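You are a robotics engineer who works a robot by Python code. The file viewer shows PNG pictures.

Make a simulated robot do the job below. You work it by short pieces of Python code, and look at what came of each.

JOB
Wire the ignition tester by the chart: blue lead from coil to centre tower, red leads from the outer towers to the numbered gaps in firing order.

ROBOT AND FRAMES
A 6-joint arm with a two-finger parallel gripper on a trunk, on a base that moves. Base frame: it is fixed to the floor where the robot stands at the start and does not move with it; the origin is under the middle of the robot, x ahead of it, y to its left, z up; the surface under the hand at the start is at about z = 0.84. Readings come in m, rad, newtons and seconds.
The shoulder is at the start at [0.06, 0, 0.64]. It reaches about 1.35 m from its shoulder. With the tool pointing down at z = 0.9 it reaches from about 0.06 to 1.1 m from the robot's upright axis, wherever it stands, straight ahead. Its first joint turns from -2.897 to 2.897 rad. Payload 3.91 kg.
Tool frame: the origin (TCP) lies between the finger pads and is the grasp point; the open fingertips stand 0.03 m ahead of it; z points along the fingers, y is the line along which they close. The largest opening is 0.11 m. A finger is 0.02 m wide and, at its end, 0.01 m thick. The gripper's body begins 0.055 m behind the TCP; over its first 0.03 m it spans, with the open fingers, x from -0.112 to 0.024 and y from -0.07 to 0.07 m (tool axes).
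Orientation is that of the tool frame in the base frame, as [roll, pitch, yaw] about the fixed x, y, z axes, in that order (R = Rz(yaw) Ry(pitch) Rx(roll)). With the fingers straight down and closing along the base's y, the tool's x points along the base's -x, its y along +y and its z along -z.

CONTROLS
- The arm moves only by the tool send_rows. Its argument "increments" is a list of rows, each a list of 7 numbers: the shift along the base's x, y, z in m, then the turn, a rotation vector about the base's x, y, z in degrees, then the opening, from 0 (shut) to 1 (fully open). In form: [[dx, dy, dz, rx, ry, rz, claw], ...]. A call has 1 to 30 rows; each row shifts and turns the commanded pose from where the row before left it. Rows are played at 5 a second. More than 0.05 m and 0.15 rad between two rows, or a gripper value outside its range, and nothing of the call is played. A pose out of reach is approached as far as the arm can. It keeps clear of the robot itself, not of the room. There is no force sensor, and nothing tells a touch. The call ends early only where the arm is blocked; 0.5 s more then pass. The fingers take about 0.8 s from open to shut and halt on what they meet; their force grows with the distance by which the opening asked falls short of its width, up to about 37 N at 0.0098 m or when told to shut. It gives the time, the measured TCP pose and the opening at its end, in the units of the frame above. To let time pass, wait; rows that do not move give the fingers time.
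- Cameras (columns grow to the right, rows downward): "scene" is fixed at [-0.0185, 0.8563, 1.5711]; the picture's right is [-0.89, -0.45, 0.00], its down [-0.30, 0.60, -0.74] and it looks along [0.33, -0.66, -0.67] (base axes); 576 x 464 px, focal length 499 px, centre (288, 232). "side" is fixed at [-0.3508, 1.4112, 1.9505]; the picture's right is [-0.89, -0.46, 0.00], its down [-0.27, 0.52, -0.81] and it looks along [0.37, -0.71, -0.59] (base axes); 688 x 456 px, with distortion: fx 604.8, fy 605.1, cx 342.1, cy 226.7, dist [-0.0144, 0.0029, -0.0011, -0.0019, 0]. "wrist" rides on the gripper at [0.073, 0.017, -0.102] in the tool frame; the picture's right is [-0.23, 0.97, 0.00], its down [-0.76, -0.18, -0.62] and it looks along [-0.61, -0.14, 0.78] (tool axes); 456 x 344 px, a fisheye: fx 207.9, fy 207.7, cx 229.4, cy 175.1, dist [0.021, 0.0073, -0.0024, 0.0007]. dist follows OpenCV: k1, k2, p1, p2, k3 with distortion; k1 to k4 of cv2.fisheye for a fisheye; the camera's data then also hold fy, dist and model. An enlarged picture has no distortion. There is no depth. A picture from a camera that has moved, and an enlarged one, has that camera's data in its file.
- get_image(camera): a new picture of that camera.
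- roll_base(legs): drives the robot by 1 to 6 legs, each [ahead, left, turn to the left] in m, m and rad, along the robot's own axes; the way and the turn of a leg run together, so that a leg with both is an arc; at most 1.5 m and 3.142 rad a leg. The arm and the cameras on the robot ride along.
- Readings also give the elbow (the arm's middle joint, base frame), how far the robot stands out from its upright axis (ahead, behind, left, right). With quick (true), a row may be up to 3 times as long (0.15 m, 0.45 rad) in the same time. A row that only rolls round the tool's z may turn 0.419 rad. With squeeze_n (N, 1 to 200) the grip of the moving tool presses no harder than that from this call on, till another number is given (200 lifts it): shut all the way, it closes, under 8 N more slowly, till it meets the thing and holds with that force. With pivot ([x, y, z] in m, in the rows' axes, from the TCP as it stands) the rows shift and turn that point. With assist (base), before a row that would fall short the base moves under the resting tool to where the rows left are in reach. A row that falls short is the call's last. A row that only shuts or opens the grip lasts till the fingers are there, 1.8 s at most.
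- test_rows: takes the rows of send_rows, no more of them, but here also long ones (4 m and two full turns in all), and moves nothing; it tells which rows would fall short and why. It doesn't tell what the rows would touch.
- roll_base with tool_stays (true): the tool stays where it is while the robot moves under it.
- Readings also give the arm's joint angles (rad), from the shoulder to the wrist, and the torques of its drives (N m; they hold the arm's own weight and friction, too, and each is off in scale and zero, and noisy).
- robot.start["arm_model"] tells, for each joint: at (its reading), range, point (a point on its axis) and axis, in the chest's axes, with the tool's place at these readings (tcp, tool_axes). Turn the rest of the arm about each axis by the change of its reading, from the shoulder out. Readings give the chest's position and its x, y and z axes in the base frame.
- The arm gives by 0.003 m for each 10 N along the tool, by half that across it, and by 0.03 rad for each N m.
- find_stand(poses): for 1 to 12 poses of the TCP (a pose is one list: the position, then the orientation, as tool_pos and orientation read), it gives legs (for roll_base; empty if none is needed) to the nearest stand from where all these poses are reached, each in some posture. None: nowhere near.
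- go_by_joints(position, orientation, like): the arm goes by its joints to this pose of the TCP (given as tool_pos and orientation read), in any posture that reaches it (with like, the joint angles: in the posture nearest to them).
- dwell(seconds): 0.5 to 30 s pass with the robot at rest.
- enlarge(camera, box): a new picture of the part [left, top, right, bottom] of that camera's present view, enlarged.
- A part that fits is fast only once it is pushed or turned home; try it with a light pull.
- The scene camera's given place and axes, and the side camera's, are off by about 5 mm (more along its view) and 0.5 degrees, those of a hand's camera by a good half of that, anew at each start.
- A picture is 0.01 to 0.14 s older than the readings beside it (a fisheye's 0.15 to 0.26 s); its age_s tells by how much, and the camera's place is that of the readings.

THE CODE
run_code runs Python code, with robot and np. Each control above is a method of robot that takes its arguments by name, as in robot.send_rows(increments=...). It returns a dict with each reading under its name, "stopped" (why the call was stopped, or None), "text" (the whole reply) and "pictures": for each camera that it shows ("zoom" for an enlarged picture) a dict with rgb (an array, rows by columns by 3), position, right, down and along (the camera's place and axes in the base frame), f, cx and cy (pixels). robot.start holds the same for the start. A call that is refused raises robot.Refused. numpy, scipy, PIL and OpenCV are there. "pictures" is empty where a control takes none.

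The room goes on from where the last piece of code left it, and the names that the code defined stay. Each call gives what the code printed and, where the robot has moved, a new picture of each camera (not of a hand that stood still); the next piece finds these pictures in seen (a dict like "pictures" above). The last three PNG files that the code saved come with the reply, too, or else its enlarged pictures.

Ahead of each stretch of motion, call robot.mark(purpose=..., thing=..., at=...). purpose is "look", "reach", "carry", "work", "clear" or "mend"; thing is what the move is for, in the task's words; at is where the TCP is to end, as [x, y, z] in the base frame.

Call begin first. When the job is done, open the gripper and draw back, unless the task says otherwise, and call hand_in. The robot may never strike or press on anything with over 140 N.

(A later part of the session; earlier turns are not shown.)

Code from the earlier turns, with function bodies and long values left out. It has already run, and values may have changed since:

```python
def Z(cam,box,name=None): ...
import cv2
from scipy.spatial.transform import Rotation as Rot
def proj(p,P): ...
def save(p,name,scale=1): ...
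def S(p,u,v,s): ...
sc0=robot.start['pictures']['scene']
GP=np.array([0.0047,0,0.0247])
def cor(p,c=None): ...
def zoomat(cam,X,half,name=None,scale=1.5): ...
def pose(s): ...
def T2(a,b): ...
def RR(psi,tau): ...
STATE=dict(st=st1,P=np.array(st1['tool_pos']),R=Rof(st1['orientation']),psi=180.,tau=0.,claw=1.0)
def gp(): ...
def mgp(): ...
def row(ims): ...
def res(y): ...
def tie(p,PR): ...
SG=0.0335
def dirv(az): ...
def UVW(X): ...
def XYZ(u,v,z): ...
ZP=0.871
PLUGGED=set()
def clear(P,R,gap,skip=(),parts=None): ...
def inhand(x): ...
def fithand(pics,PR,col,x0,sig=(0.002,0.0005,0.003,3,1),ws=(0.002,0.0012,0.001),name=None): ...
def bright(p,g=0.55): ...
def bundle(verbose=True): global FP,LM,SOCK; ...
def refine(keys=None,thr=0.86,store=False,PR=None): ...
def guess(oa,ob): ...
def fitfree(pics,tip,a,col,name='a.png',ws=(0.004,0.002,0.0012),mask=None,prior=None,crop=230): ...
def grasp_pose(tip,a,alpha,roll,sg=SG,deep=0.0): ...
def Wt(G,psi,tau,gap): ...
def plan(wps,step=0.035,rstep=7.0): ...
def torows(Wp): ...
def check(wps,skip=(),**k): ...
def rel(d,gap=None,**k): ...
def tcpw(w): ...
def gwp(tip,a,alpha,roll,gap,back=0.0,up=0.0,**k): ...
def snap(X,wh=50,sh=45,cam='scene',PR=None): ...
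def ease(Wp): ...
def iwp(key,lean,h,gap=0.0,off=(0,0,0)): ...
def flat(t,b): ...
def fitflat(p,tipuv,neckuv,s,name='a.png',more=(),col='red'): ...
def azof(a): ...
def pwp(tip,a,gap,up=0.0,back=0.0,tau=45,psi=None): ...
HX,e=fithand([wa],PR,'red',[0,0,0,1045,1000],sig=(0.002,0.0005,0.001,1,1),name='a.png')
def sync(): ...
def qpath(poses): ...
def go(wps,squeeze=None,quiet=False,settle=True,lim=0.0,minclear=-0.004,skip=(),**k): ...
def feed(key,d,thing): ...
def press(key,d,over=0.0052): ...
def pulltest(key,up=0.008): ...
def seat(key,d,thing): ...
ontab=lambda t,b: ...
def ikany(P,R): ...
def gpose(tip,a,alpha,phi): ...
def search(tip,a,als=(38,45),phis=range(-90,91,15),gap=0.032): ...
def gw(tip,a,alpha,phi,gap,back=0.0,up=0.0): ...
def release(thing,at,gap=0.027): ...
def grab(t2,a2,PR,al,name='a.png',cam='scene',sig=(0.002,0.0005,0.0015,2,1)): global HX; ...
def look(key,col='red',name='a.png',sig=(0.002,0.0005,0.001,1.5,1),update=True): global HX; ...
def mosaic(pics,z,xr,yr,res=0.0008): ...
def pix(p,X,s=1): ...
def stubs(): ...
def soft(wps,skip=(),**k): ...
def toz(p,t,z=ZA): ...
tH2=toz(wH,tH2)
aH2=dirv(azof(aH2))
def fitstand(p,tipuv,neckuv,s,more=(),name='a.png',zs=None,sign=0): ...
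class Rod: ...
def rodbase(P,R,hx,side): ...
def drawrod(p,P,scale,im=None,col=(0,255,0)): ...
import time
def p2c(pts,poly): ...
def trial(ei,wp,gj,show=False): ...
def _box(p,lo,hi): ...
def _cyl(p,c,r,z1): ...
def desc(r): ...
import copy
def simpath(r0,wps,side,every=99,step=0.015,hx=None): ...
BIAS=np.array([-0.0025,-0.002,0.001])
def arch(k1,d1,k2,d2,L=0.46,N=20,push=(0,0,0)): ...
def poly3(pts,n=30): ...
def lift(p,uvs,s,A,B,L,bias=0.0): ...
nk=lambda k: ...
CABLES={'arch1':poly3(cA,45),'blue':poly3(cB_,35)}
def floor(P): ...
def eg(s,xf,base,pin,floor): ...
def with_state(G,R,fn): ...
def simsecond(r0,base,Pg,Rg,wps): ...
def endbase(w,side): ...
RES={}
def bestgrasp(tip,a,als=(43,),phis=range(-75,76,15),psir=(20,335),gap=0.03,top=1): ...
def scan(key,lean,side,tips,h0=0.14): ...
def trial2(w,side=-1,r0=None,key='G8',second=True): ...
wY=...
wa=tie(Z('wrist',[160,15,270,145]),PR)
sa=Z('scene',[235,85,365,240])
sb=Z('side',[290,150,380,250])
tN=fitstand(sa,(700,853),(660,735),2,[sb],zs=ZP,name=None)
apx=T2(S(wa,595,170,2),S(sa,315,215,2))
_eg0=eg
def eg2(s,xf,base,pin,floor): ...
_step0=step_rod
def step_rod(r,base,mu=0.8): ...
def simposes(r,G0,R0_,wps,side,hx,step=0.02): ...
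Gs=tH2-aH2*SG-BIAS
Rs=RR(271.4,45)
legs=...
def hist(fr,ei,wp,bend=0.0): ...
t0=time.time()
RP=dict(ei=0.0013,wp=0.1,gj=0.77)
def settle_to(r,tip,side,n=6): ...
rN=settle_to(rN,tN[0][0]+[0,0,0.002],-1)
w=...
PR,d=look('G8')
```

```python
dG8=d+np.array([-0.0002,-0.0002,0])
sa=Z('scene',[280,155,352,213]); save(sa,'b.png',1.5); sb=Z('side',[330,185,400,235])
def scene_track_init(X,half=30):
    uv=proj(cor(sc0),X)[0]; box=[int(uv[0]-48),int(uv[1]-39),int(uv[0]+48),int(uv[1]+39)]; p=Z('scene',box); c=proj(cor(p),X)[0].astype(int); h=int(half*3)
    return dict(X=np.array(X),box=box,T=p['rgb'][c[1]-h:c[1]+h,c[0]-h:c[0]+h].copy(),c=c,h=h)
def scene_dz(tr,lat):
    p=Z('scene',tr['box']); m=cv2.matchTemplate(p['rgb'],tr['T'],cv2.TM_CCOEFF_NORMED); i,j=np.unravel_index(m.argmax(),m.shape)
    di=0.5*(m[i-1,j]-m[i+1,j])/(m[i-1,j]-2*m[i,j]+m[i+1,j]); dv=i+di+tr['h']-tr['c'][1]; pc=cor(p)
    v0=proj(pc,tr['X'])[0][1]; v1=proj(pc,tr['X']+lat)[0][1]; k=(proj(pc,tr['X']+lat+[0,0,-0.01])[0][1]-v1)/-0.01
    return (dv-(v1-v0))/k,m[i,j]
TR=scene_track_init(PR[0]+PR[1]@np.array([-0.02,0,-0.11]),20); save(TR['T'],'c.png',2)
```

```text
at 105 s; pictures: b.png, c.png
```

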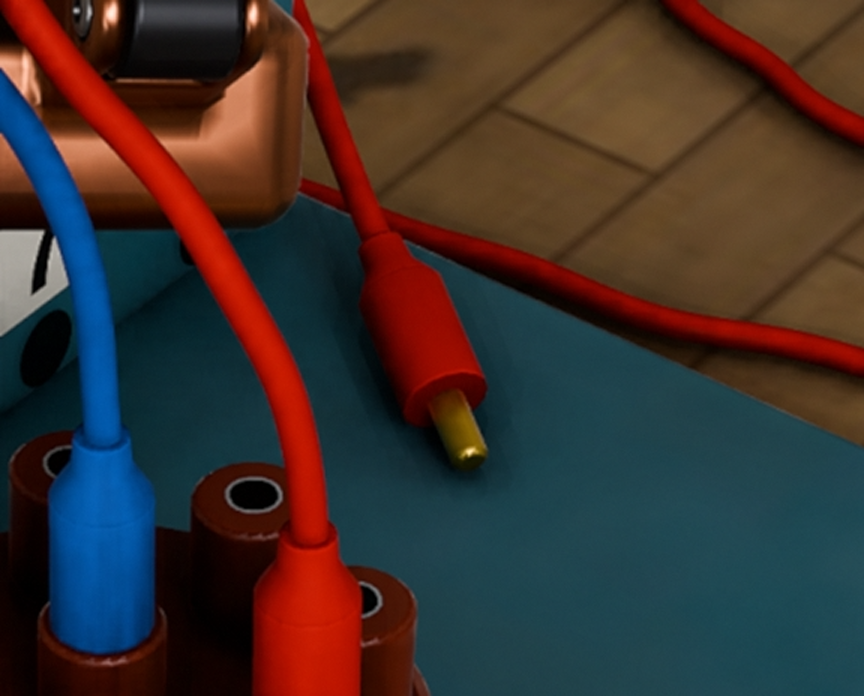

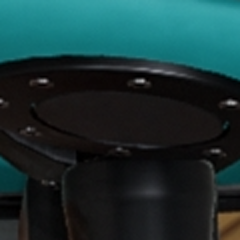

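```python
import inspect
s1=robot.get_image(camera='scene')['pictures']['scene']; s2=robot.get_image(camera='side')['pictures']['side']; w=robot.get_image(camera='wrist')['pictures']['wrist']
save(s1,'a.png',2); save(s2,'b.png',1.6); save(w,'c.png',2)
print(STATE['st']['text'])
```

```text
t: 105.1
tool_pos: [0.4039, 0.0027, 1.0022]
orientation: [3.139, -0.788, -1.029]
finger_gap: 0.0155
joint angles: [-0.103, -0.201, 0.0, 2.004, -0.805, 1.096, -1.716]
joint torques: [-1.91, -8.49, 2.18, -27.81, -0.97, 0.36, 0.02]
elbow: [-0.2134, 0.0705, 1.2328]
joints allow a turn about the tool's z of: [4.712, -1.222]
robot x, y, heading: [-0.1992, 0.0795, -0.003]
stands out: [0.642, 0.305, 0.305, 0.305]
chest position: [-0.1391, 0.0809, 0.6387]
chest axes: [[1.0, -0.0018, -0.0021], [0.0018, 1.0, 0.0], [0.0021, 0.0, 1.0]]
at 105 s; pictures: a.png, b.png, c.png
```

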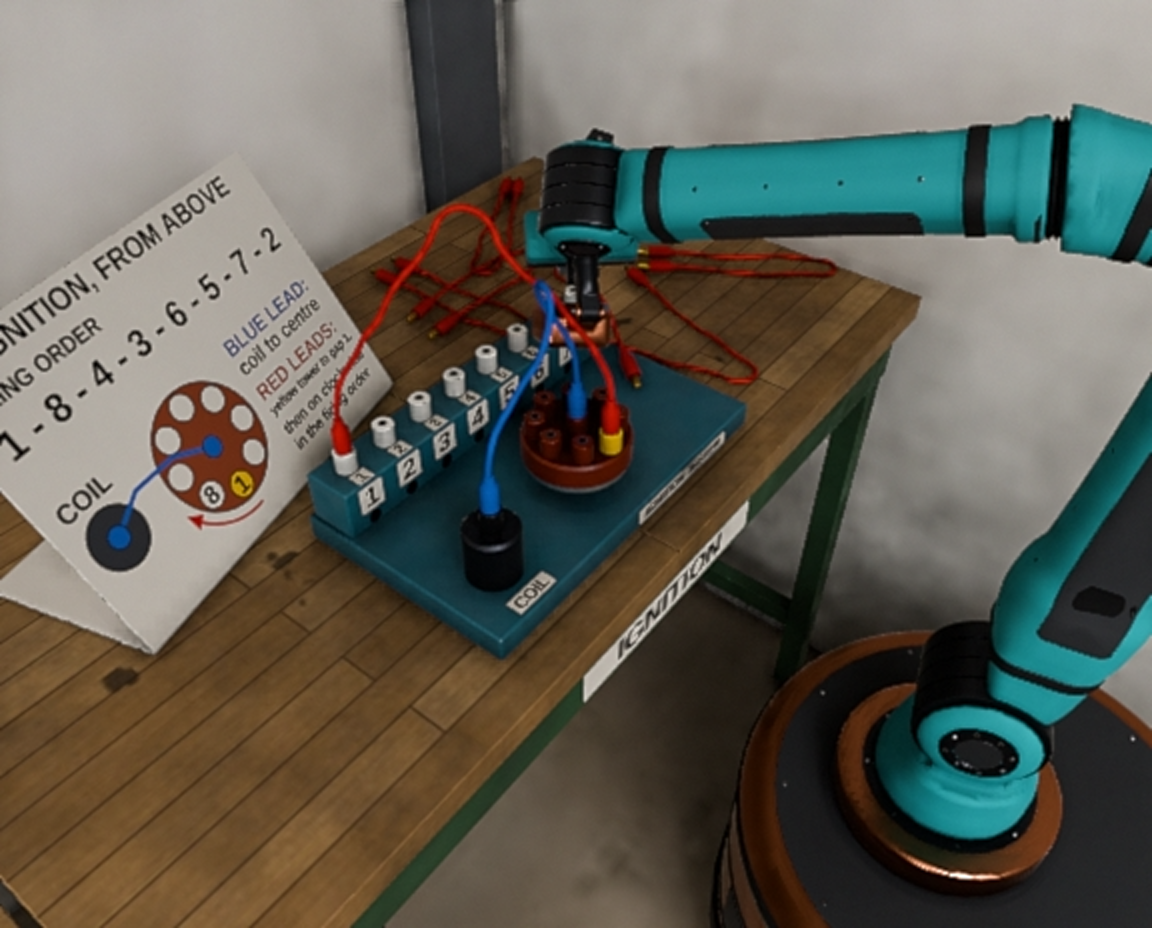

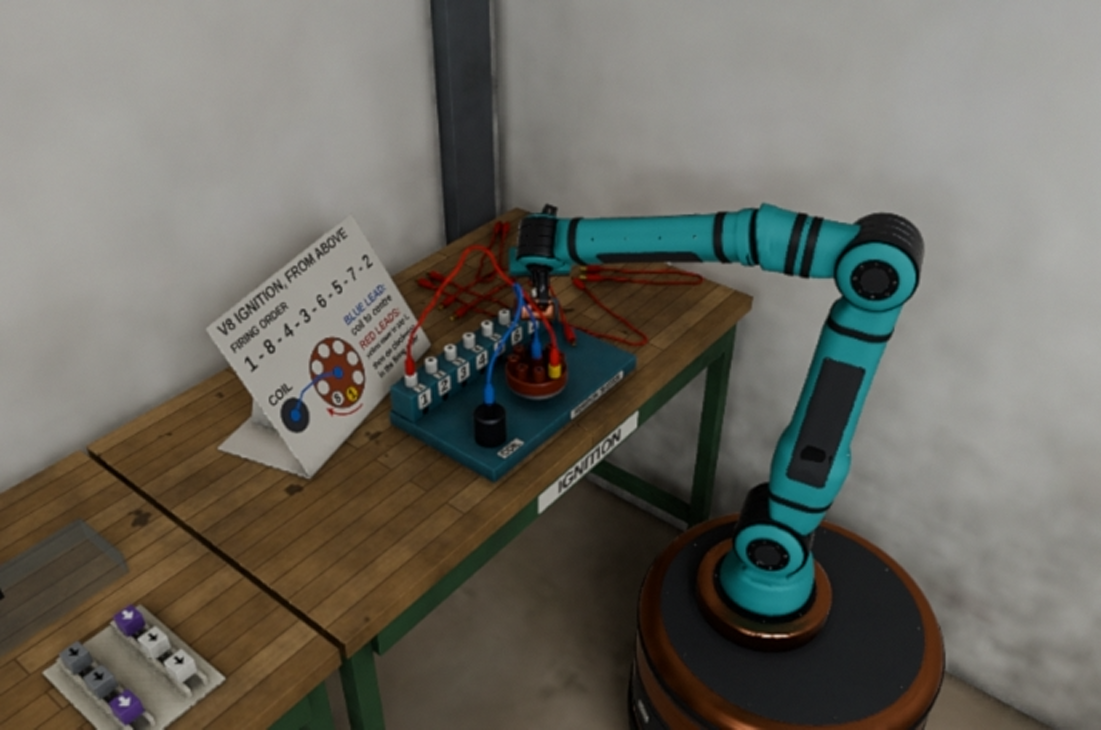

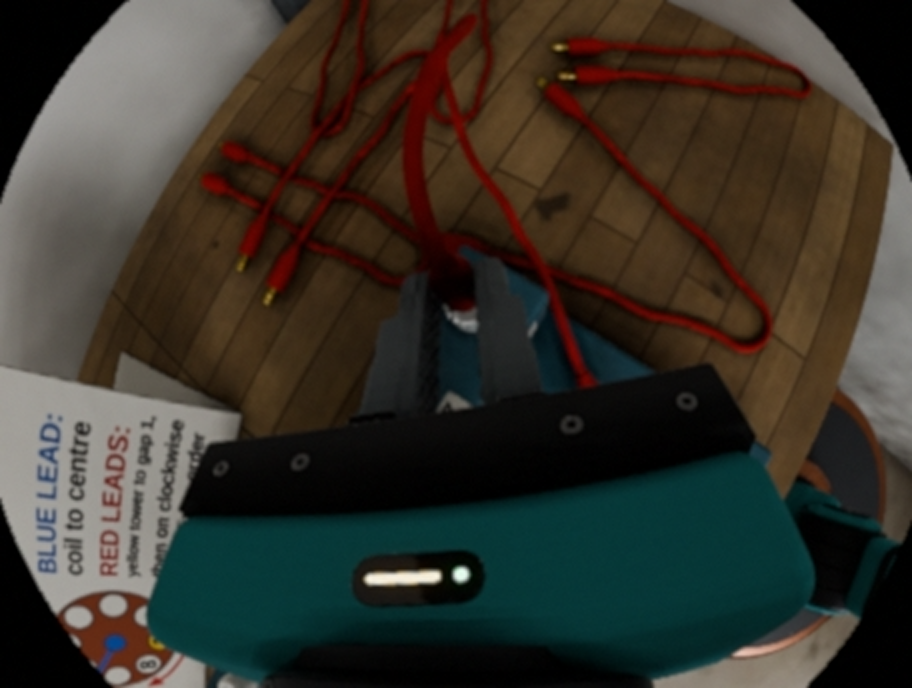

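```python
lat=np.array([-dG8[0],-dG8[1],0.])
print('before',scene_dz(TR,lat*0))
G_h=gp().copy(); m0=mgp()
d=feed('G8',dG8,'red lead')
dz,sc_=scene_dz(TR,lat); print('scene dz',dz,sc_,'-> tip depth mm',(dG8[2]+dz)*1000,'reading moved',(mgp()-m0)*1000, STATE['st']['joint torques'])
```

```text
before (np.float64(2.3814652598138206e-06), np.float32(0.99964106))
t 106.3 gp [ 0.416  -0.016   0.9786] err mm [-3.6 -2.   4.5] rot [-0.53 -0.29 -0.1 ] gap 0.0155 tq [-2.73, -7.74, 2.21, -24.63, 0.0, 0.56, -0.04]
holes [] res 0.00 vs reading [ 0. -0.  0.] vs cmd [-3.6 -2.   4.5] sd [1.1  1.1  1.01]
tip-hole mm [ 0.41 -0.56 -2.51] axis [ 0.003 -0.012 -1.   ]
scene dz -0.01499150182777641 0.9439675 -> tip depth mm -8.032329115842607 reading moved [ 1.4499 -0.8682 -9.4748] [-2.73, -7.74, 2.21, -24.63, 0.0, 0.56, -0.04]
at 106 s; pictures: scene, wrist, side, 368_zoom.png, 370_zoom.png, 371_zoom.png
```

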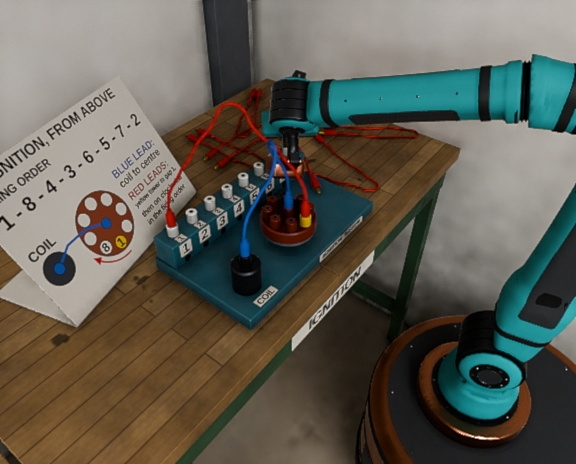

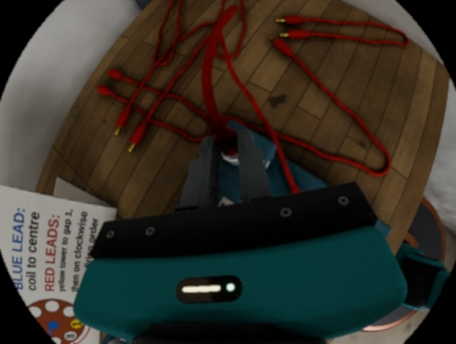

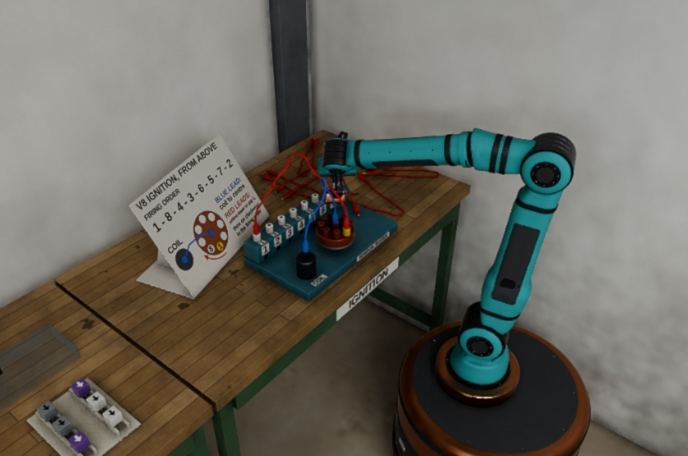

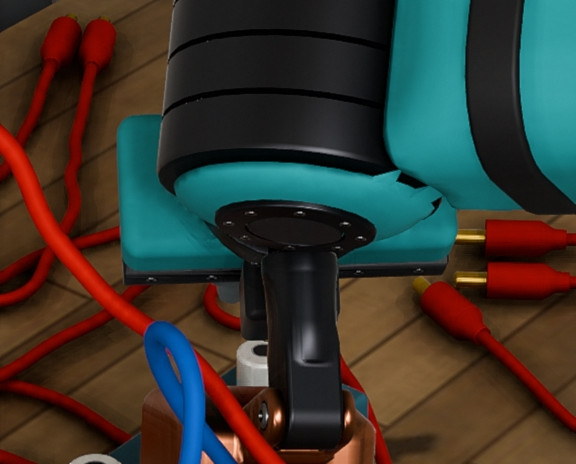

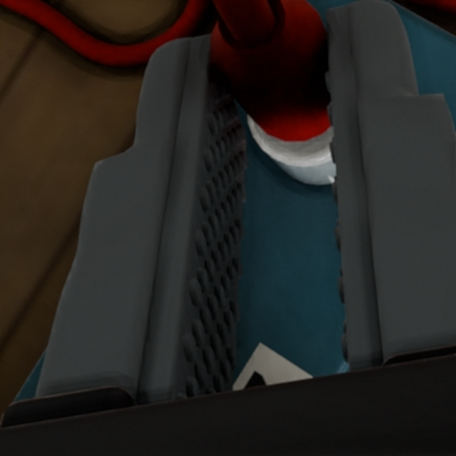

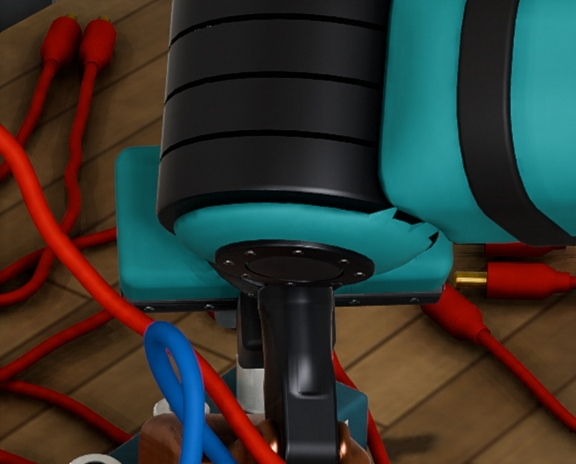

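```python
PR=pose(STATE['st']); w=tie(Z('wrist',[200,115,260,175]),PR)
w0=tie(Z('wrist',[185,95,275,185]),PR)
x,e=fithand([w0],PR,'red',HX,sig=(0.002,0.0005,0.001,1.5,1)); print((x[:3]*1000).round(2),(x[3:]-1000).round(1),e)
t,a=inhand(HX); T,A=PR[0]+PR[1]@t,PR[1]@a
ims=[]
for dep in (0.0,0.003,0.006):
    c=T+np.array([0,0,dep])
    im=cv2.resize(bright(w)['rgb'],None,fx=1,fy=1).copy()
    for zz,r_,col in ((-0.0012,0.0105,(0,255,0)),(-0.0196,0.0105,(255,255,0))):
        th=np.linspace(0,2*np.pi,60); pts=c+np.stack([r_*np.cos(th),r_*np.sin(th),np.full(60,zz)],1)
        cv2.polylines(im,[np.round(proj(cor(w),pts)).astype(np.int32)],False,col,1,cv2.LINE_AA)
    ims.append(im)
save(np.hstack(ims),'a.png')
print(TR['X'],TR['c'],TR['h'])
```

```text
[1.21 0.05 0.11] [45.   0.1] 0.04609976158446738
[0.3567 0.0817 1.0656] [290 232] 60
at 106 s; pictures: a.png
```

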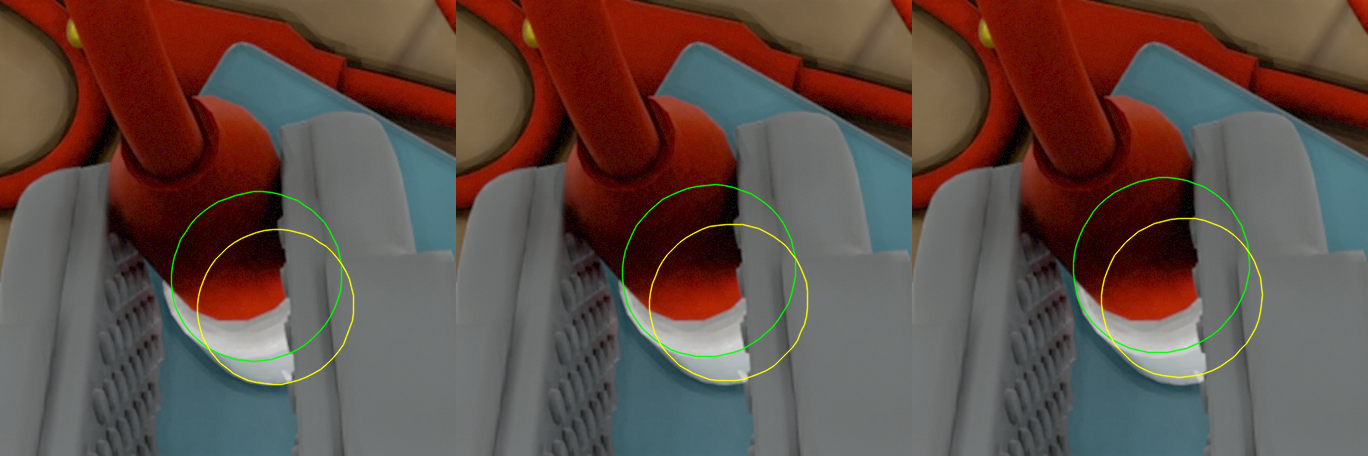

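```python
pA=Z('scene',TR['box'])
def trk(p0,p1,c,h=(22,22)):
    T=p0['rgb'][c[1]-h[1]:c[1]+h[1],c[0]-h[0]:c[0]+h[0]]; x0=max(0,c[0]-h[0]-25); y0=max(0,c[1]-h[1]-70)
    m=cv2.matchTemplate(p1['rgb'][y0:c[1]+h[1]+70,x0:c[0]+h[0]+25],T,cv2.TM_CCOEFF_NORMED); i,j=np.unravel_index(m.argmax(),m.shape)
    di=0.5*(m[i-1,j]-m[i+1,j])/(m[i-1,j]-2*m[i,j]+m[i+1,j])
    return round(j+x0+h[0]-c[0],1),round(float(i+di+y0+h[1]-c[1]),1),round(float(m[i,j]),2)
d=press('G8',np.array([0,0,-0.0037]))
pB=Z('scene',TR['box'])
print('rail',trk(pA,pB,(150,298),(26,10)),'cap',trk(pA,pB,(295,265),(50,25)))
X=mgp(); print('px per mm at the finger',(proj(cor(pA),X-[0,0,.01])[0]-proj(cor(pA),X)[0])/10)
w=tie(Z('wrist',[200,115,260,175]),pose(STATE['st'])); save(row([bright(w)['rgb'],pB['rgb'][:456]]),'a.png')
```

```text
t 107.6 gp [ 0.4165 -0.0147  0.9667] err mm [-3.2 -0.7  8.3] rot [-0.8  -0.4  -0.08] gap 0.0155 tq [-3.42, -1.44, 1.99, -13.82, 1.89, -0.21, 0.11]
holes [] res 0.00 vs reading [ 0. -0.  0.] vs cmd [-3.2 -0.7  8.3] sd [1.1  1.1  1.01]
tip-hole mm [  0.91   0.63 -14.39] axis [ 0.005 -0.017 -1.   ]
rail (np.int64(18), 13.7, 0.86) cap (np.int64(0), 36.2, 0.79)
px per mm at the finger [-0.014   2.2772]
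at 108 s; pictures: scene, wrist, side, a.png
```

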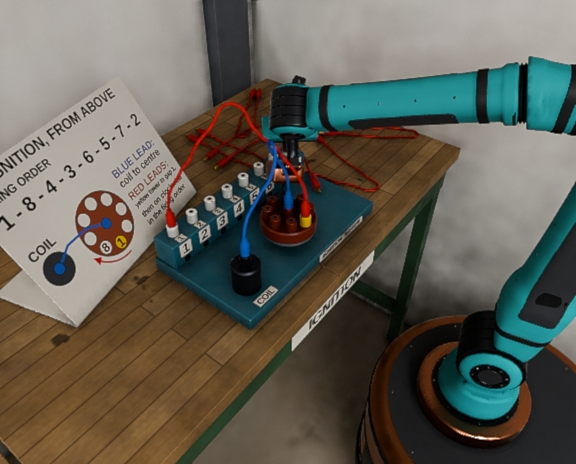

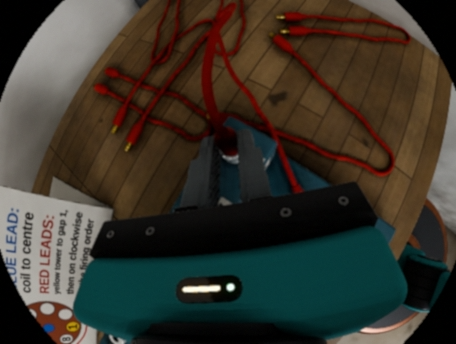

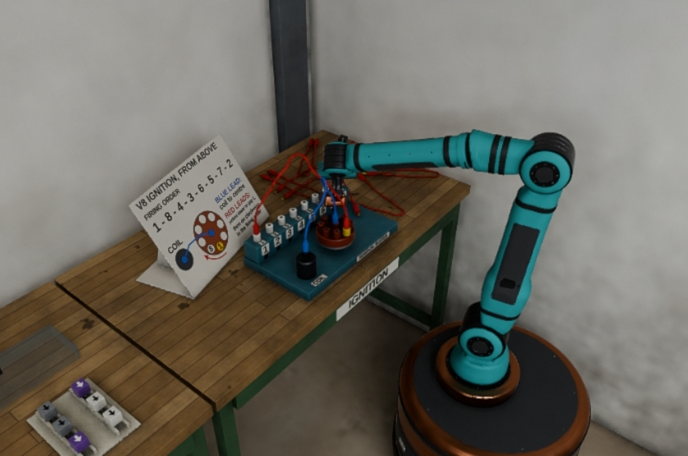

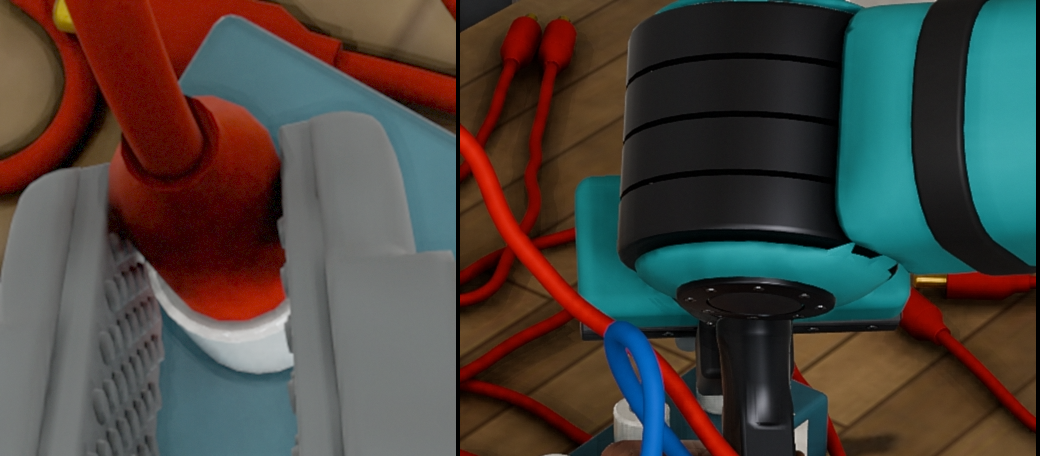

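```python
d=pulltest('G8')
w2=tie(Z('wrist',[200,115,260,175]),pose(STATE['st'])); 
H_free=zoomat('scene',XYZ(0.03,-0.14,0.9),48); H_free2=zoomat('side',XYZ(0.03,-0.14,0.9),57)
save(row([bright(w)['rgb'],bright(w2)['rgb']]),'a.png'); save(H_free,'b.png',1.5); save(H_free2,'c.png',1.5)
```

```text
t 108.7 gp [ 0.4168 -0.015   0.9669] err mm [-2.9 -0.9  0.5] rot [-0.14  0.28 -0.15] gap 0.0155 tq [-2.1, -9.61, 2.13, -28.84, -1.3, -0.81, -0.12]
holes [] res 0.00 vs reading [0. 0. 0.] vs cmd [-2.9 -0.9  0.5] sd [1.1  1.1  1.01]
tip-hole mm [  0.82   0.76 -14.25] axis [-0.007 -0.005 -1.   ]
at 109 s; pictures: scene, wrist, side, a.png, b.png, c.png
```

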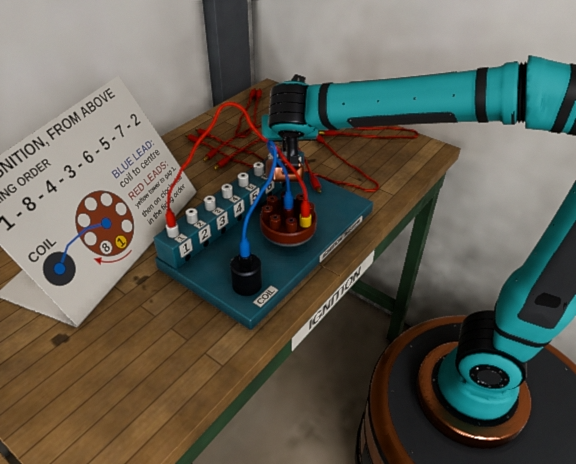

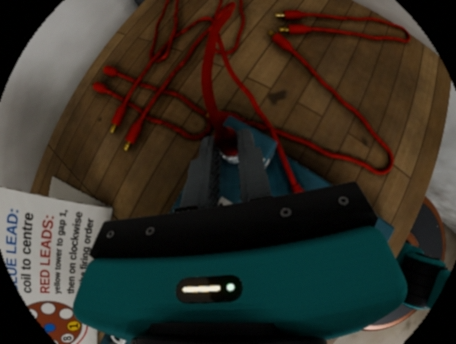

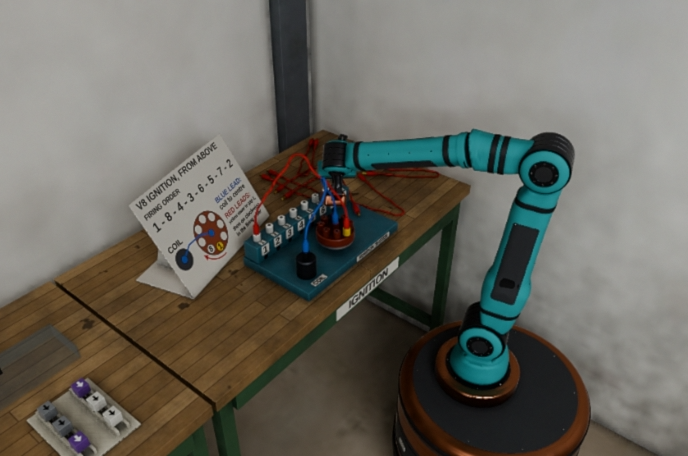

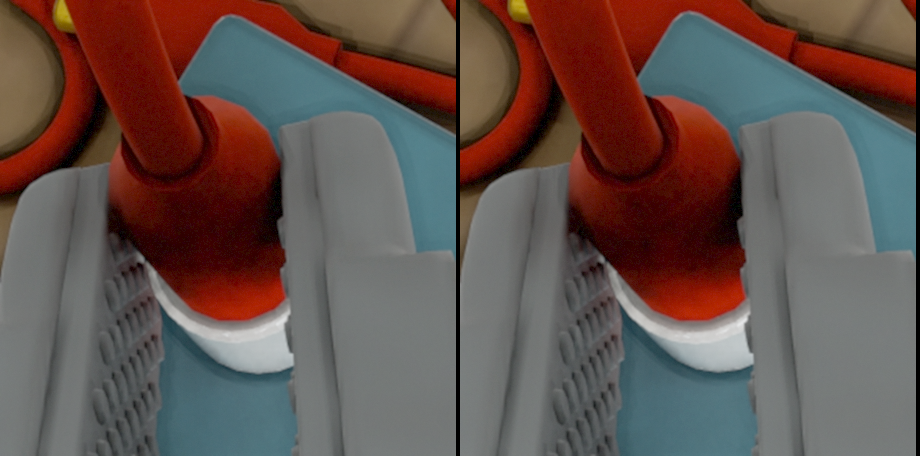

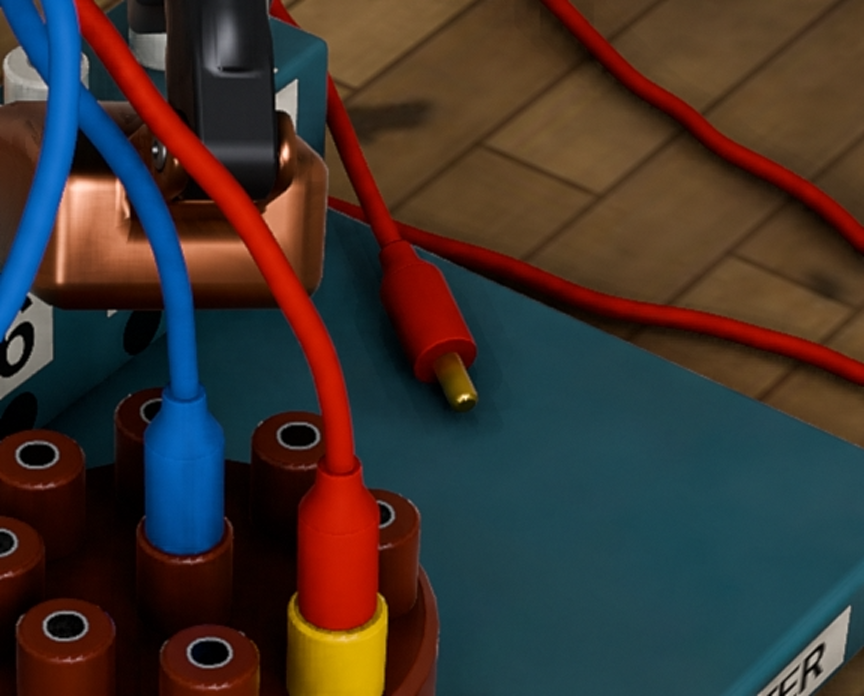

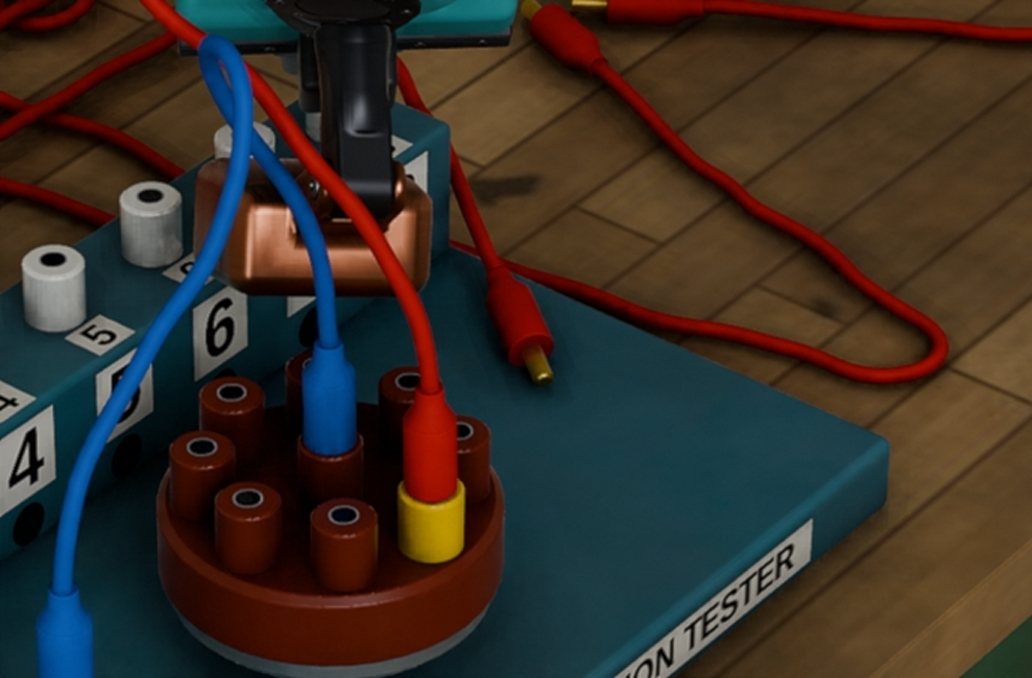

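```python
d=pulltest('G8',0.0022)
w3=tie(Z('wrist',[200,115,260,175]),pose(STATE['st'])); save(row([bright(w2)['rgb'],bright(w3)['rgb']]),'c.png')
H_free=zoomat('scene',XYZ(0.03,-0.14,0.9),48); H_free2=zoomat('side',XYZ(0.03,-0.14,0.9),57)
out=fitstand(H_free,(467,405),(392,240),1.5,[H_free2],zs=ZP)
```

```text
t 109.4 gp [ 0.4154 -0.0149  0.9673] err mm [-4.2 -0.9 -1.3] rot [ 0.11  0.53 -0.17] gap 0.0155 tq [-0.82, -10.88, 2.77, -34.48, -2.01, -0.73, 0.01]
holes [] res 0.00 vs reading [ 0. -0.  0.] vs cmd [-4.2 -0.9 -1.3] sd [1.1  1.1  1.01]
tip-hole mm [ -0.7    0.97 -13.88] axis [-0.012 -0.001 -1.   ]
tip [ 0.3238 -0.0014  0.8567] uvz [ 0.0462 -0.1772  0.8567] az -132.6 el -67.9 e 0.18
tip [0.3124 0.0241 0.8771] uvz [ 0.0302 -0.1542  0.8771] az 134.6 el -8.6 e 0.12
at 109 s; pictures: scene, wrist, side, c.png, a.png, b.png
```

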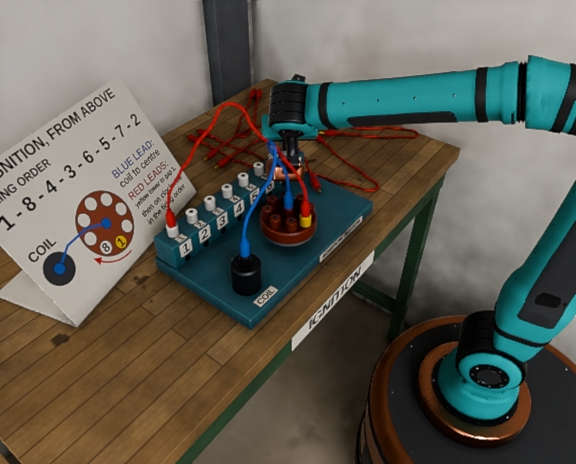

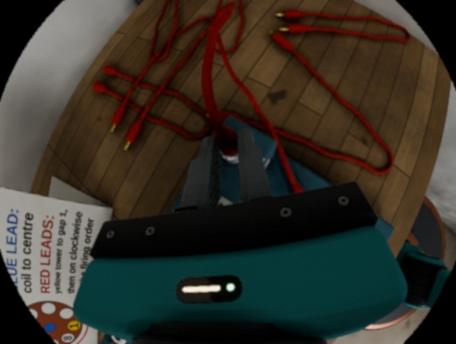

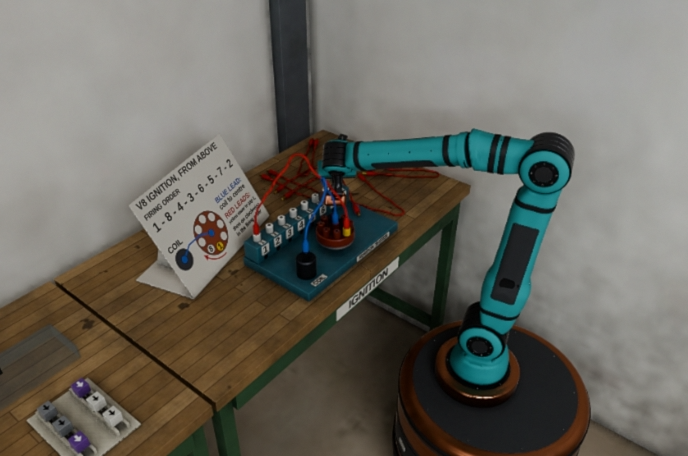

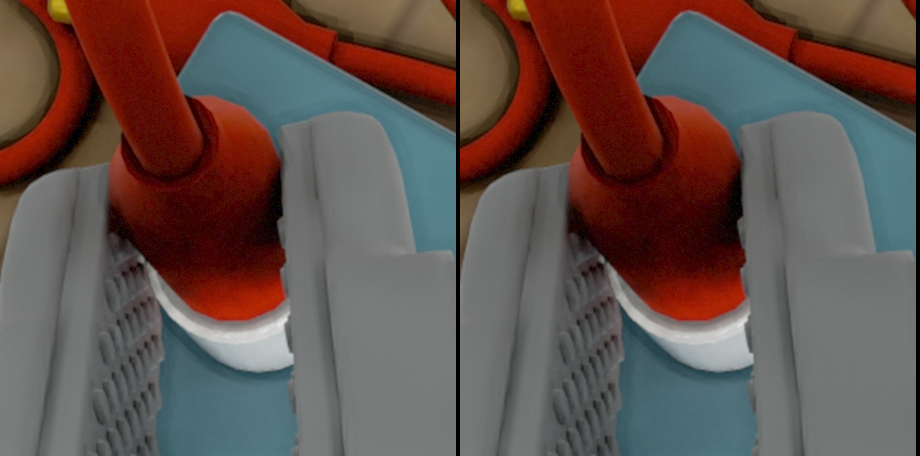

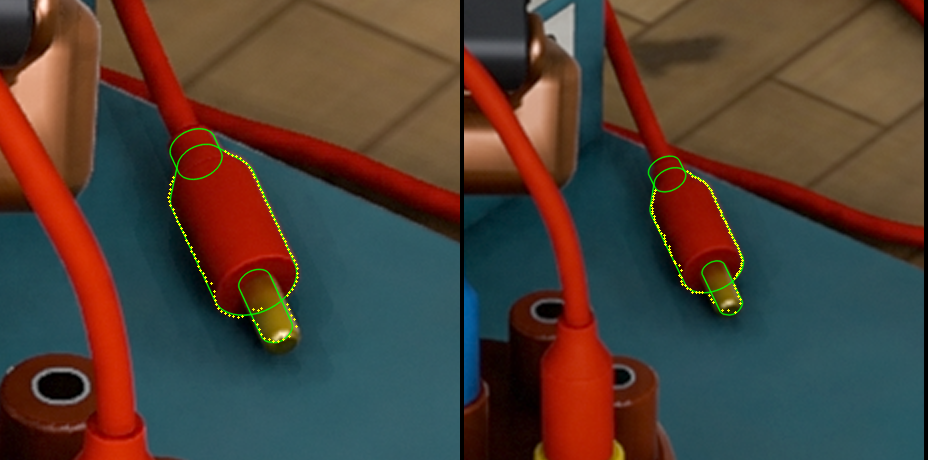

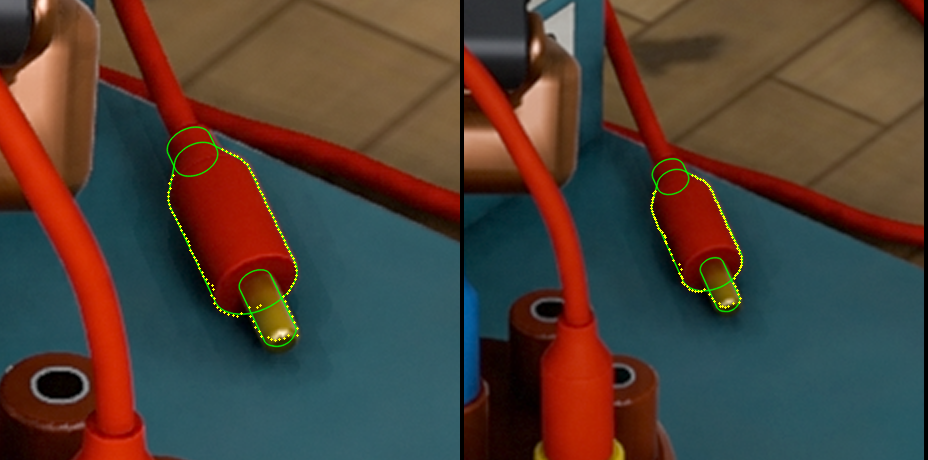

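```python
PLUGGED.add('G8')
tH2,aH2=out[1]
search(tH2,aH2,als=(38,45),phis=range(-45,46,15),gap=0.028)
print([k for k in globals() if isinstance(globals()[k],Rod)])
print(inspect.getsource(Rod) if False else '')
print(RP)
```

```text
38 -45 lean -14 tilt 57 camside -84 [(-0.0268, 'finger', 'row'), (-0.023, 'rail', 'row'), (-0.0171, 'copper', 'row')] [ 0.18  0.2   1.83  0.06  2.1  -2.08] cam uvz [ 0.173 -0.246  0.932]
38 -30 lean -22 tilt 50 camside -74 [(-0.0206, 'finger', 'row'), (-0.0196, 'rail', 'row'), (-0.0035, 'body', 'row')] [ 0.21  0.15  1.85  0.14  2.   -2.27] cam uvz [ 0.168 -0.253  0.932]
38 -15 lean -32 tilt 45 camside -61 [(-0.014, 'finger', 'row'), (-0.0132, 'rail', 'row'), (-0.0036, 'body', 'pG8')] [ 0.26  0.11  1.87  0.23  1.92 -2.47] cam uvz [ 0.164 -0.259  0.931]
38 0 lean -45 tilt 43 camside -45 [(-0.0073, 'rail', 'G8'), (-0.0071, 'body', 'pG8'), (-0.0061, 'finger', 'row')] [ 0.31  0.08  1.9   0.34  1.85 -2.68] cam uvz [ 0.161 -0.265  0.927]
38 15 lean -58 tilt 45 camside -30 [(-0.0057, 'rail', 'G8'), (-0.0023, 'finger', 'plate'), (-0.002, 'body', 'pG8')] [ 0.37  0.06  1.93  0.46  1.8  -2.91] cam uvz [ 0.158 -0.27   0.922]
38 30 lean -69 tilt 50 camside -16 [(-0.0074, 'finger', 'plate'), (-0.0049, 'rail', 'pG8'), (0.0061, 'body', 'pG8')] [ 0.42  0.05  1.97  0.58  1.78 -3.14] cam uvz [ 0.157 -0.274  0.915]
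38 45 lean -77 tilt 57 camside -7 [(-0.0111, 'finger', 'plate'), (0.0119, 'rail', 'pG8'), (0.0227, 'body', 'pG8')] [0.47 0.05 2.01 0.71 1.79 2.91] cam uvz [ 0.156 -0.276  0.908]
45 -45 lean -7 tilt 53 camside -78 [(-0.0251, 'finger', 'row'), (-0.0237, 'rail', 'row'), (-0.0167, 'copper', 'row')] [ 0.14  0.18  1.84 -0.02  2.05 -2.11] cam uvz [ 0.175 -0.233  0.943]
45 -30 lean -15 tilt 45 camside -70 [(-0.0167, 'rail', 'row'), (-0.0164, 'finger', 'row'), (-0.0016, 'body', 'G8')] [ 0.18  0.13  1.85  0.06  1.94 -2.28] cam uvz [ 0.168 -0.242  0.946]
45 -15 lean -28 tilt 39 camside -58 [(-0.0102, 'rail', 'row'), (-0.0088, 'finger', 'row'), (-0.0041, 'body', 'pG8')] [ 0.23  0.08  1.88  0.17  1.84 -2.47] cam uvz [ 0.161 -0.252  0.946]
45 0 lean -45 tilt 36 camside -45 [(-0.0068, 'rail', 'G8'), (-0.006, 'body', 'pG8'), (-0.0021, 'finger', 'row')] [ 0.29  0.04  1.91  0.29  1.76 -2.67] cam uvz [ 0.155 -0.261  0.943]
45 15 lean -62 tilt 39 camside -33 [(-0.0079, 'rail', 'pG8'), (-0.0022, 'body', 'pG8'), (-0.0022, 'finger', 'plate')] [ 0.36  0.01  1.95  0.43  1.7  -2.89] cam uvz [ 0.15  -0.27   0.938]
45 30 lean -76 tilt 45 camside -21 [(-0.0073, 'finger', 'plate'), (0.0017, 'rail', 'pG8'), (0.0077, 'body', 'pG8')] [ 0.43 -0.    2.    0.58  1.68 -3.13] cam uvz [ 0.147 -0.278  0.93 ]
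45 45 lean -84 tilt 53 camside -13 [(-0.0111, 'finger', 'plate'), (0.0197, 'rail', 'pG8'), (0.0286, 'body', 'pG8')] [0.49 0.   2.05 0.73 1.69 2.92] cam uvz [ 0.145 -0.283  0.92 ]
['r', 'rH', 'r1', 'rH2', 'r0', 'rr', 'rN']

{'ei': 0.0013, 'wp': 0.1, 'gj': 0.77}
at 109 s; pictures: none, as the robot has not moved
```

```python
search(tH2,aH2,als=(52,58,64,70,78),phis=(-10,0,10,20),gap=0.026)
print()
HXs=HX.copy()
for al in (45,55,62,70):
    HX=np.array([0,0,0,1000+al,1000.])
    for lean in (130,140,150,160):
        w_=iwp('T2',lean,-0.014); P=w_[0]+BIAS-w_[1]@GP; q=ikany(P,w_[1])
        print(al,lean,clear(P,w_[1],0.022,skip=['T2'])[:3],q.round(2))
HX=HXs
```

```text
52 -10 lean -30 tilt 31 camside -52 [(-0.0072, 'rail', 'pG8'), (-0.0055, 'body', 'pG8'), (-0.0016, 'finger', 'row')] [ 0.23  0.03  1.9   0.15  1.73 -2.52] cam uvz [ 0.154 -0.248  0.961]
52 0 lean -45 tilt 29 camside -45 [(-0.0051, 'rail', 'pG8'), (-0.0047, 'body', 'pG8'), (0.0028, 'finger', 'row')] [ 0.27 -0.    1.93  0.25  1.67 -2.66] cam uvz [ 0.148 -0.256  0.959]
52 10 lean -61 tilt 31 camside -38 [(-0.0047, 'body', 'pG8'), (-0.0044, 'rail', 'pG8'), (0.0, 'finger', 'plate')] [ 0.32 -0.02  1.96  0.35  1.62 -2.8 ] cam uvz [ 0.143 -0.265  0.955]
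52 20 lean -74 tilt 35 camside -32 [(-0.0035, 'finger', 'plate'), (-0.0019, 'body', 'pG8'), (0.0, 'rail', 'pG8')] [ 0.37 -0.04  1.99  0.46  1.59 -2.96] cam uvz [ 0.139 -0.273  0.95 ]
58 -10 lean -25 tilt 25 camside -51 [(-0.0055, 'body', 'pG8'), (-0.0037, 'rail', 'G7'), (0.0003, 'finger', 'plate')] [ 0.2  -0.01  1.92  0.1   1.66 -2.5 ] cam uvz [ 0.148 -0.241  0.973]
58 0 lean -45 tilt 23 camside -45 [(-0.0051, 'body', 'pG8'), (-0.0004, 'rail', 'pG8'), (0.0041, 'finger', 'plate')] [ 0.25 -0.04  1.95  0.2   1.59 -2.64] cam uvz [ 0.141 -0.252  0.971]
58 10 lean -66 tilt 25 camside -40 [(-0.0004, 'body', 'pG8'), (0.0003, 'finger', 'plate'), (0.0039, 'rail', 'pG8')] [ 0.31 -0.06  1.98  0.32  1.53 -2.78] cam uvz [ 0.135 -0.262  0.967]
58 20 lean -81 tilt 30 camside -34 [(-0.0033, 'finger', 'plate'), (0.0029, 'body', 'pG8'), (0.0096, 'rail', 'pG8')] [ 0.37 -0.08  2.02  0.45  1.5  -2.94] cam uvz [ 0.129 -0.272  0.961]
64 -10 lean -18 tilt 20 camside -50 [(-0.0031, 'rail', 'G7'), (0.0006, 'finger', 'plate'), (0.0025, 'body', 'pG8')] [ 0.18 -0.04  1.94  0.05  1.58 -2.48] cam uvz [ 0.141 -0.234  0.984]
64 0 lean -45 tilt 17 camside -45 [(0.004, 'body', 'pG8'), (0.0045, 'finger', 'plate'), (0.0076, 'rail', 'G7')] [ 0.23 -0.07  1.97  0.16  1.51 -2.61] cam uvz [ 0.133 -0.246  0.983]
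64 10 lean -73 tilt 20 camside -41 [(0.0006, 'finger', 'plate'), (0.0087, 'body', 'pG8'), (0.0144, 'rail', 'pG8')] [ 0.29 -0.1   2.    0.29  1.44 -2.76] cam uvz [ 0.125 -0.258  0.978]
64 20 lean -90 tilt 26 camside -36 [(-0.003, 'finger', 'plate'), (0.0133, 'body', 'pG8'), (0.0192, 'rail', 'pG8')] [ 0.35 -0.12  2.04  0.43  1.4  -2.92] cam uvz [ 0.119 -0.27   0.972]
70 -10 lean -6 tilt 15 camside -49 [(-0.0037, 'rail', 'G7'), (0.001, 'finger', 'plate'), (0.0132, 'body', 'pG8')] [ 0.15 -0.07  1.96 -0.01  1.51 -2.45] cam uvz [ 0.133 -0.226  0.994]
70 0 lean -45 tilt 11 camside -45 [(0.0049, 'finger', 'plate'), (0.0112, 'rail', 'G7'), (0.0144, 'body', 'pG8')] [ 0.21 -0.11  1.99  0.11  1.42 -2.58] cam uvz [ 0.124 -0.24   0.993]
70 10 lean -85 tilt 15 camside -42 [(0.001, 'finger', 'plate'), (0.019, 'body', 'pG8'), (0.0245, 'rail', 'pG8')] [ 0.27 -0.14  2.03  0.25  1.35 -2.73] cam uvz [ 0.115 -0.253  0.989]
70 20 lean -103 tilt 22 camside -39 [(-0.0026, 'finger', 'plate'), (0.0244, 'body', 'pG8'), (0.0284, 'rail', 'pG8')] [ 0.34 -0.16  2.07  0.4   1.31 -2.9 ] cam uvz [ 0.107 -0.267  0.981]
78 -10 lean 24 tilt 10 camside -48 [(0.0016, 'finger', 'plate'), (0.0048, 'rail', 'G7'), (0.0177, 'copper', 'T7')] [ 0.11 -0.11  2.   -0.09  1.41 -2.41] cam uvz [ 0.121 -0.214  1.006]
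78 0 lean -45 tilt 3 camside -45 [(0.0055, 'finger', 'plate'), (0.0182, 'rail', 'G7'), (0.028, 'copper', 'T7')] [ 0.17 -0.16  2.03  0.04  1.31 -2.53] cam uvz [ 0.111 -0.23   1.005]
78 10 lean -115 tilt 10 camside -43 [(0.0016, 'finger', 'plate'), (0.0336, 'body', 'pG8'), (0.0344, 'rail', 'G7')] [ 0.24 -0.19  2.07  0.19  1.23 -2.68] cam uvz [ 0.1   -0.246  1.   ]
78 20 lean -124 tilt 20 camside -41 [(-0.002, 'finger', 'plate'), (0.0393, 'body', 'pG8'), (0.0396, 'rail', 'pG8')] [ 0.31 -0.22  2.11  0.36  1.17 -2.86] cam uvz [ 0.091 -0.261  0.992]

45 130 [(0.0003, 'finger', 'pT1'), (0.0298, 'rail', 'pcoil'), (0.039, 'copper', 'coilbody')] [-0.69 -0.29  2.11 -0.8   1.38 -1.4 ]
45 140 [(0.0013, 'finger', 'pT1'), (0.0451, 'rail', 'pcoil'), (0.0561, 'copper', 'coilbody')] [-0.68 -0.34  2.15 -0.81  1.27 -1.54]
45 150 [(0.0014, 'finger', 'pT1'), (0.0596, 'rail', 'pcoil'), (0.0727, 'copper', 'coilbody')] [-0.66 -0.39  2.19 -0.8   1.14 -1.69]
45 160 [(-0.0004, 'finger', 'pT1'), (0.0567, 'rail', 'pT1'), (0.073, 'copper', 'pT1')] [-0.62 -0.44  2.22 -0.76  1.   -1.87]
55 130 [(0.0003, 'finger', 'pT1'), (0.027, 'rail', 'pcoil'), (0.0298, 'copper', 'coilbody')] [-0.75 -0.28  2.16 -0.97  1.43 -1.29]
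55 140 [(0.0013, 'finger', 'pT1'), (0.0433, 'rail', 'pcoil'), (0.0475, 'copper', 'coilbody')] [-0.74 -0.34  2.21 -1.    1.3  -1.4 ]
55 150 [(0.0014, 'finger', 'pT1'), (0.0589, 'rail', 'pcoil'), (0.063, 'copper', 'plate')] [-0.72 -0.4   2.25 -1.02  1.15 -1.52]
55 160 [(0.0006, 'finger', 'pT1'), (0.0579, 'rail', 'pT1'), (0.0699, 'copper', 'plate')] [-0.68 -0.46  2.28 -1.    0.98 -1.67]
62 130 [(0.0004, 'finger', 'pT1'), (0.0244, 'rail', 'pcoil'), (0.0257, 'copper', 'coilbody')] [-0.78 -0.26  2.2  -1.09  1.47 -1.21]
62 140 [(0.0013, 'finger', 'pT1'), (0.0421, 'rail', 'pcoil'), (0.0436, 'copper', 'coilbody')] [-0.78 -0.33  2.25 -1.13  1.33 -1.3 ]
62 150 [(0.0014, 'finger', 'pT1'), (0.0496, 'copper', 'plate'), (0.0588, 'rail', 'pcoil')] [-0.76 -0.4   2.29 -1.16  1.17 -1.4 ]
62 160 [(0.0007, 'finger', 'pT1'), (0.0566, 'copper', 'plate'), (0.0593, 'rail', 'pT1')] [-0.72 -0.46  2.33 -1.18  0.99 -1.52]
70 130 [(0.0004, 'finger', 'pT1'), (0.0232, 'rail', 'pcoil'), (0.0234, 'copper', 'coilbody')] [-0.81 -0.25  2.24 -1.21  1.52 -1.14]
70 140 [(0.0013, 'finger', 'pT1'), (0.0301, 'copper', 'plate'), (0.0408, 'rail', 'pcoil')] [-0.81 -0.32  2.29 -1.27  1.38 -1.21]
70 150 [(0.0014, 'finger', 'pT1'), (0.0343, 'copper', 'plate'), (0.0587, 'rail', 'pcoil')] [-0.8  -0.39  2.34 -1.32  1.22 -1.28]
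70 160 [(0.0006, 'finger', 'pT1'), (0.0412, 'copper', 'plate'), (0.0614, 'rail', 'pT1')] [-0.75 -0.46  2.39 -1.37  1.03 -1.36]
at 109 s; pictures: none, as the robot has not moved
```

```python
rS=settle_to(rN,tH2,-1)
wf=tie(robot.get_image(camera='wrist')['pictures']['wrist'],pose(STATE['st'])) if False else None
wfull=tie(seen['wrist'],pose(STATE['st']))
save(drawrod(wfull,rS.P,2),'a.png')
print(UVW(rS.P[::2]).round(3).tolist())
CABLES['H']=poly3(rS.P[:-5],30)
AL=72
L=dirv(121); G0=gp()
w=[(G0+L*0.028+[0,0,0.008],STATE['R'],0.027),
   Wt(XYZ(0.085,-0.145,1.0),308,-22,0.027),
   gw(tH2,aH2,AL,0,0.028,back=0.05)]
check(w); soft(w,skip=['G8'])
```

```text
now tip uvz [ 0.029 -0.154  0.876] az -159 el -32 apex uvz [ 0.262 -0.045  0.969] 
[[0.14, -0.174, 0.987], [0.154, -0.158, 1.026], [0.184, -0.125, 1.035], [0.215, -0.094, 1.021], [0.245, -0.066, 1.0], [0.262, -0.045, 0.969], [0.225, -0.059, 0.956], [0.183, -0.077, 0.954], [0.141, -0.094, 0.945], [0.102, -0.111, 0.928], [0.067, -0.131, 0.905]]
rows 9 qmin [-0.16 -0.24  1.9  -0.8   1.13 -2.55] qmax [ 0.19 -0.14  2.03  0.09  1.49 -1.67] dq 0.15 ok edge 0.235 maxrow 0.034
   {'copper': (0.0151, 'pC', 0), 'finger': (0.0186, 'G7', 0)}
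   cables near: {'C': (0.001, 'copper', 1), 'blue': (0.002, 'copper', 0), 'arch1': (0.016, 'wrist', 0), 'T1': (0.025, 'copper', 1)}
at 109 s; pictures: a.png
```

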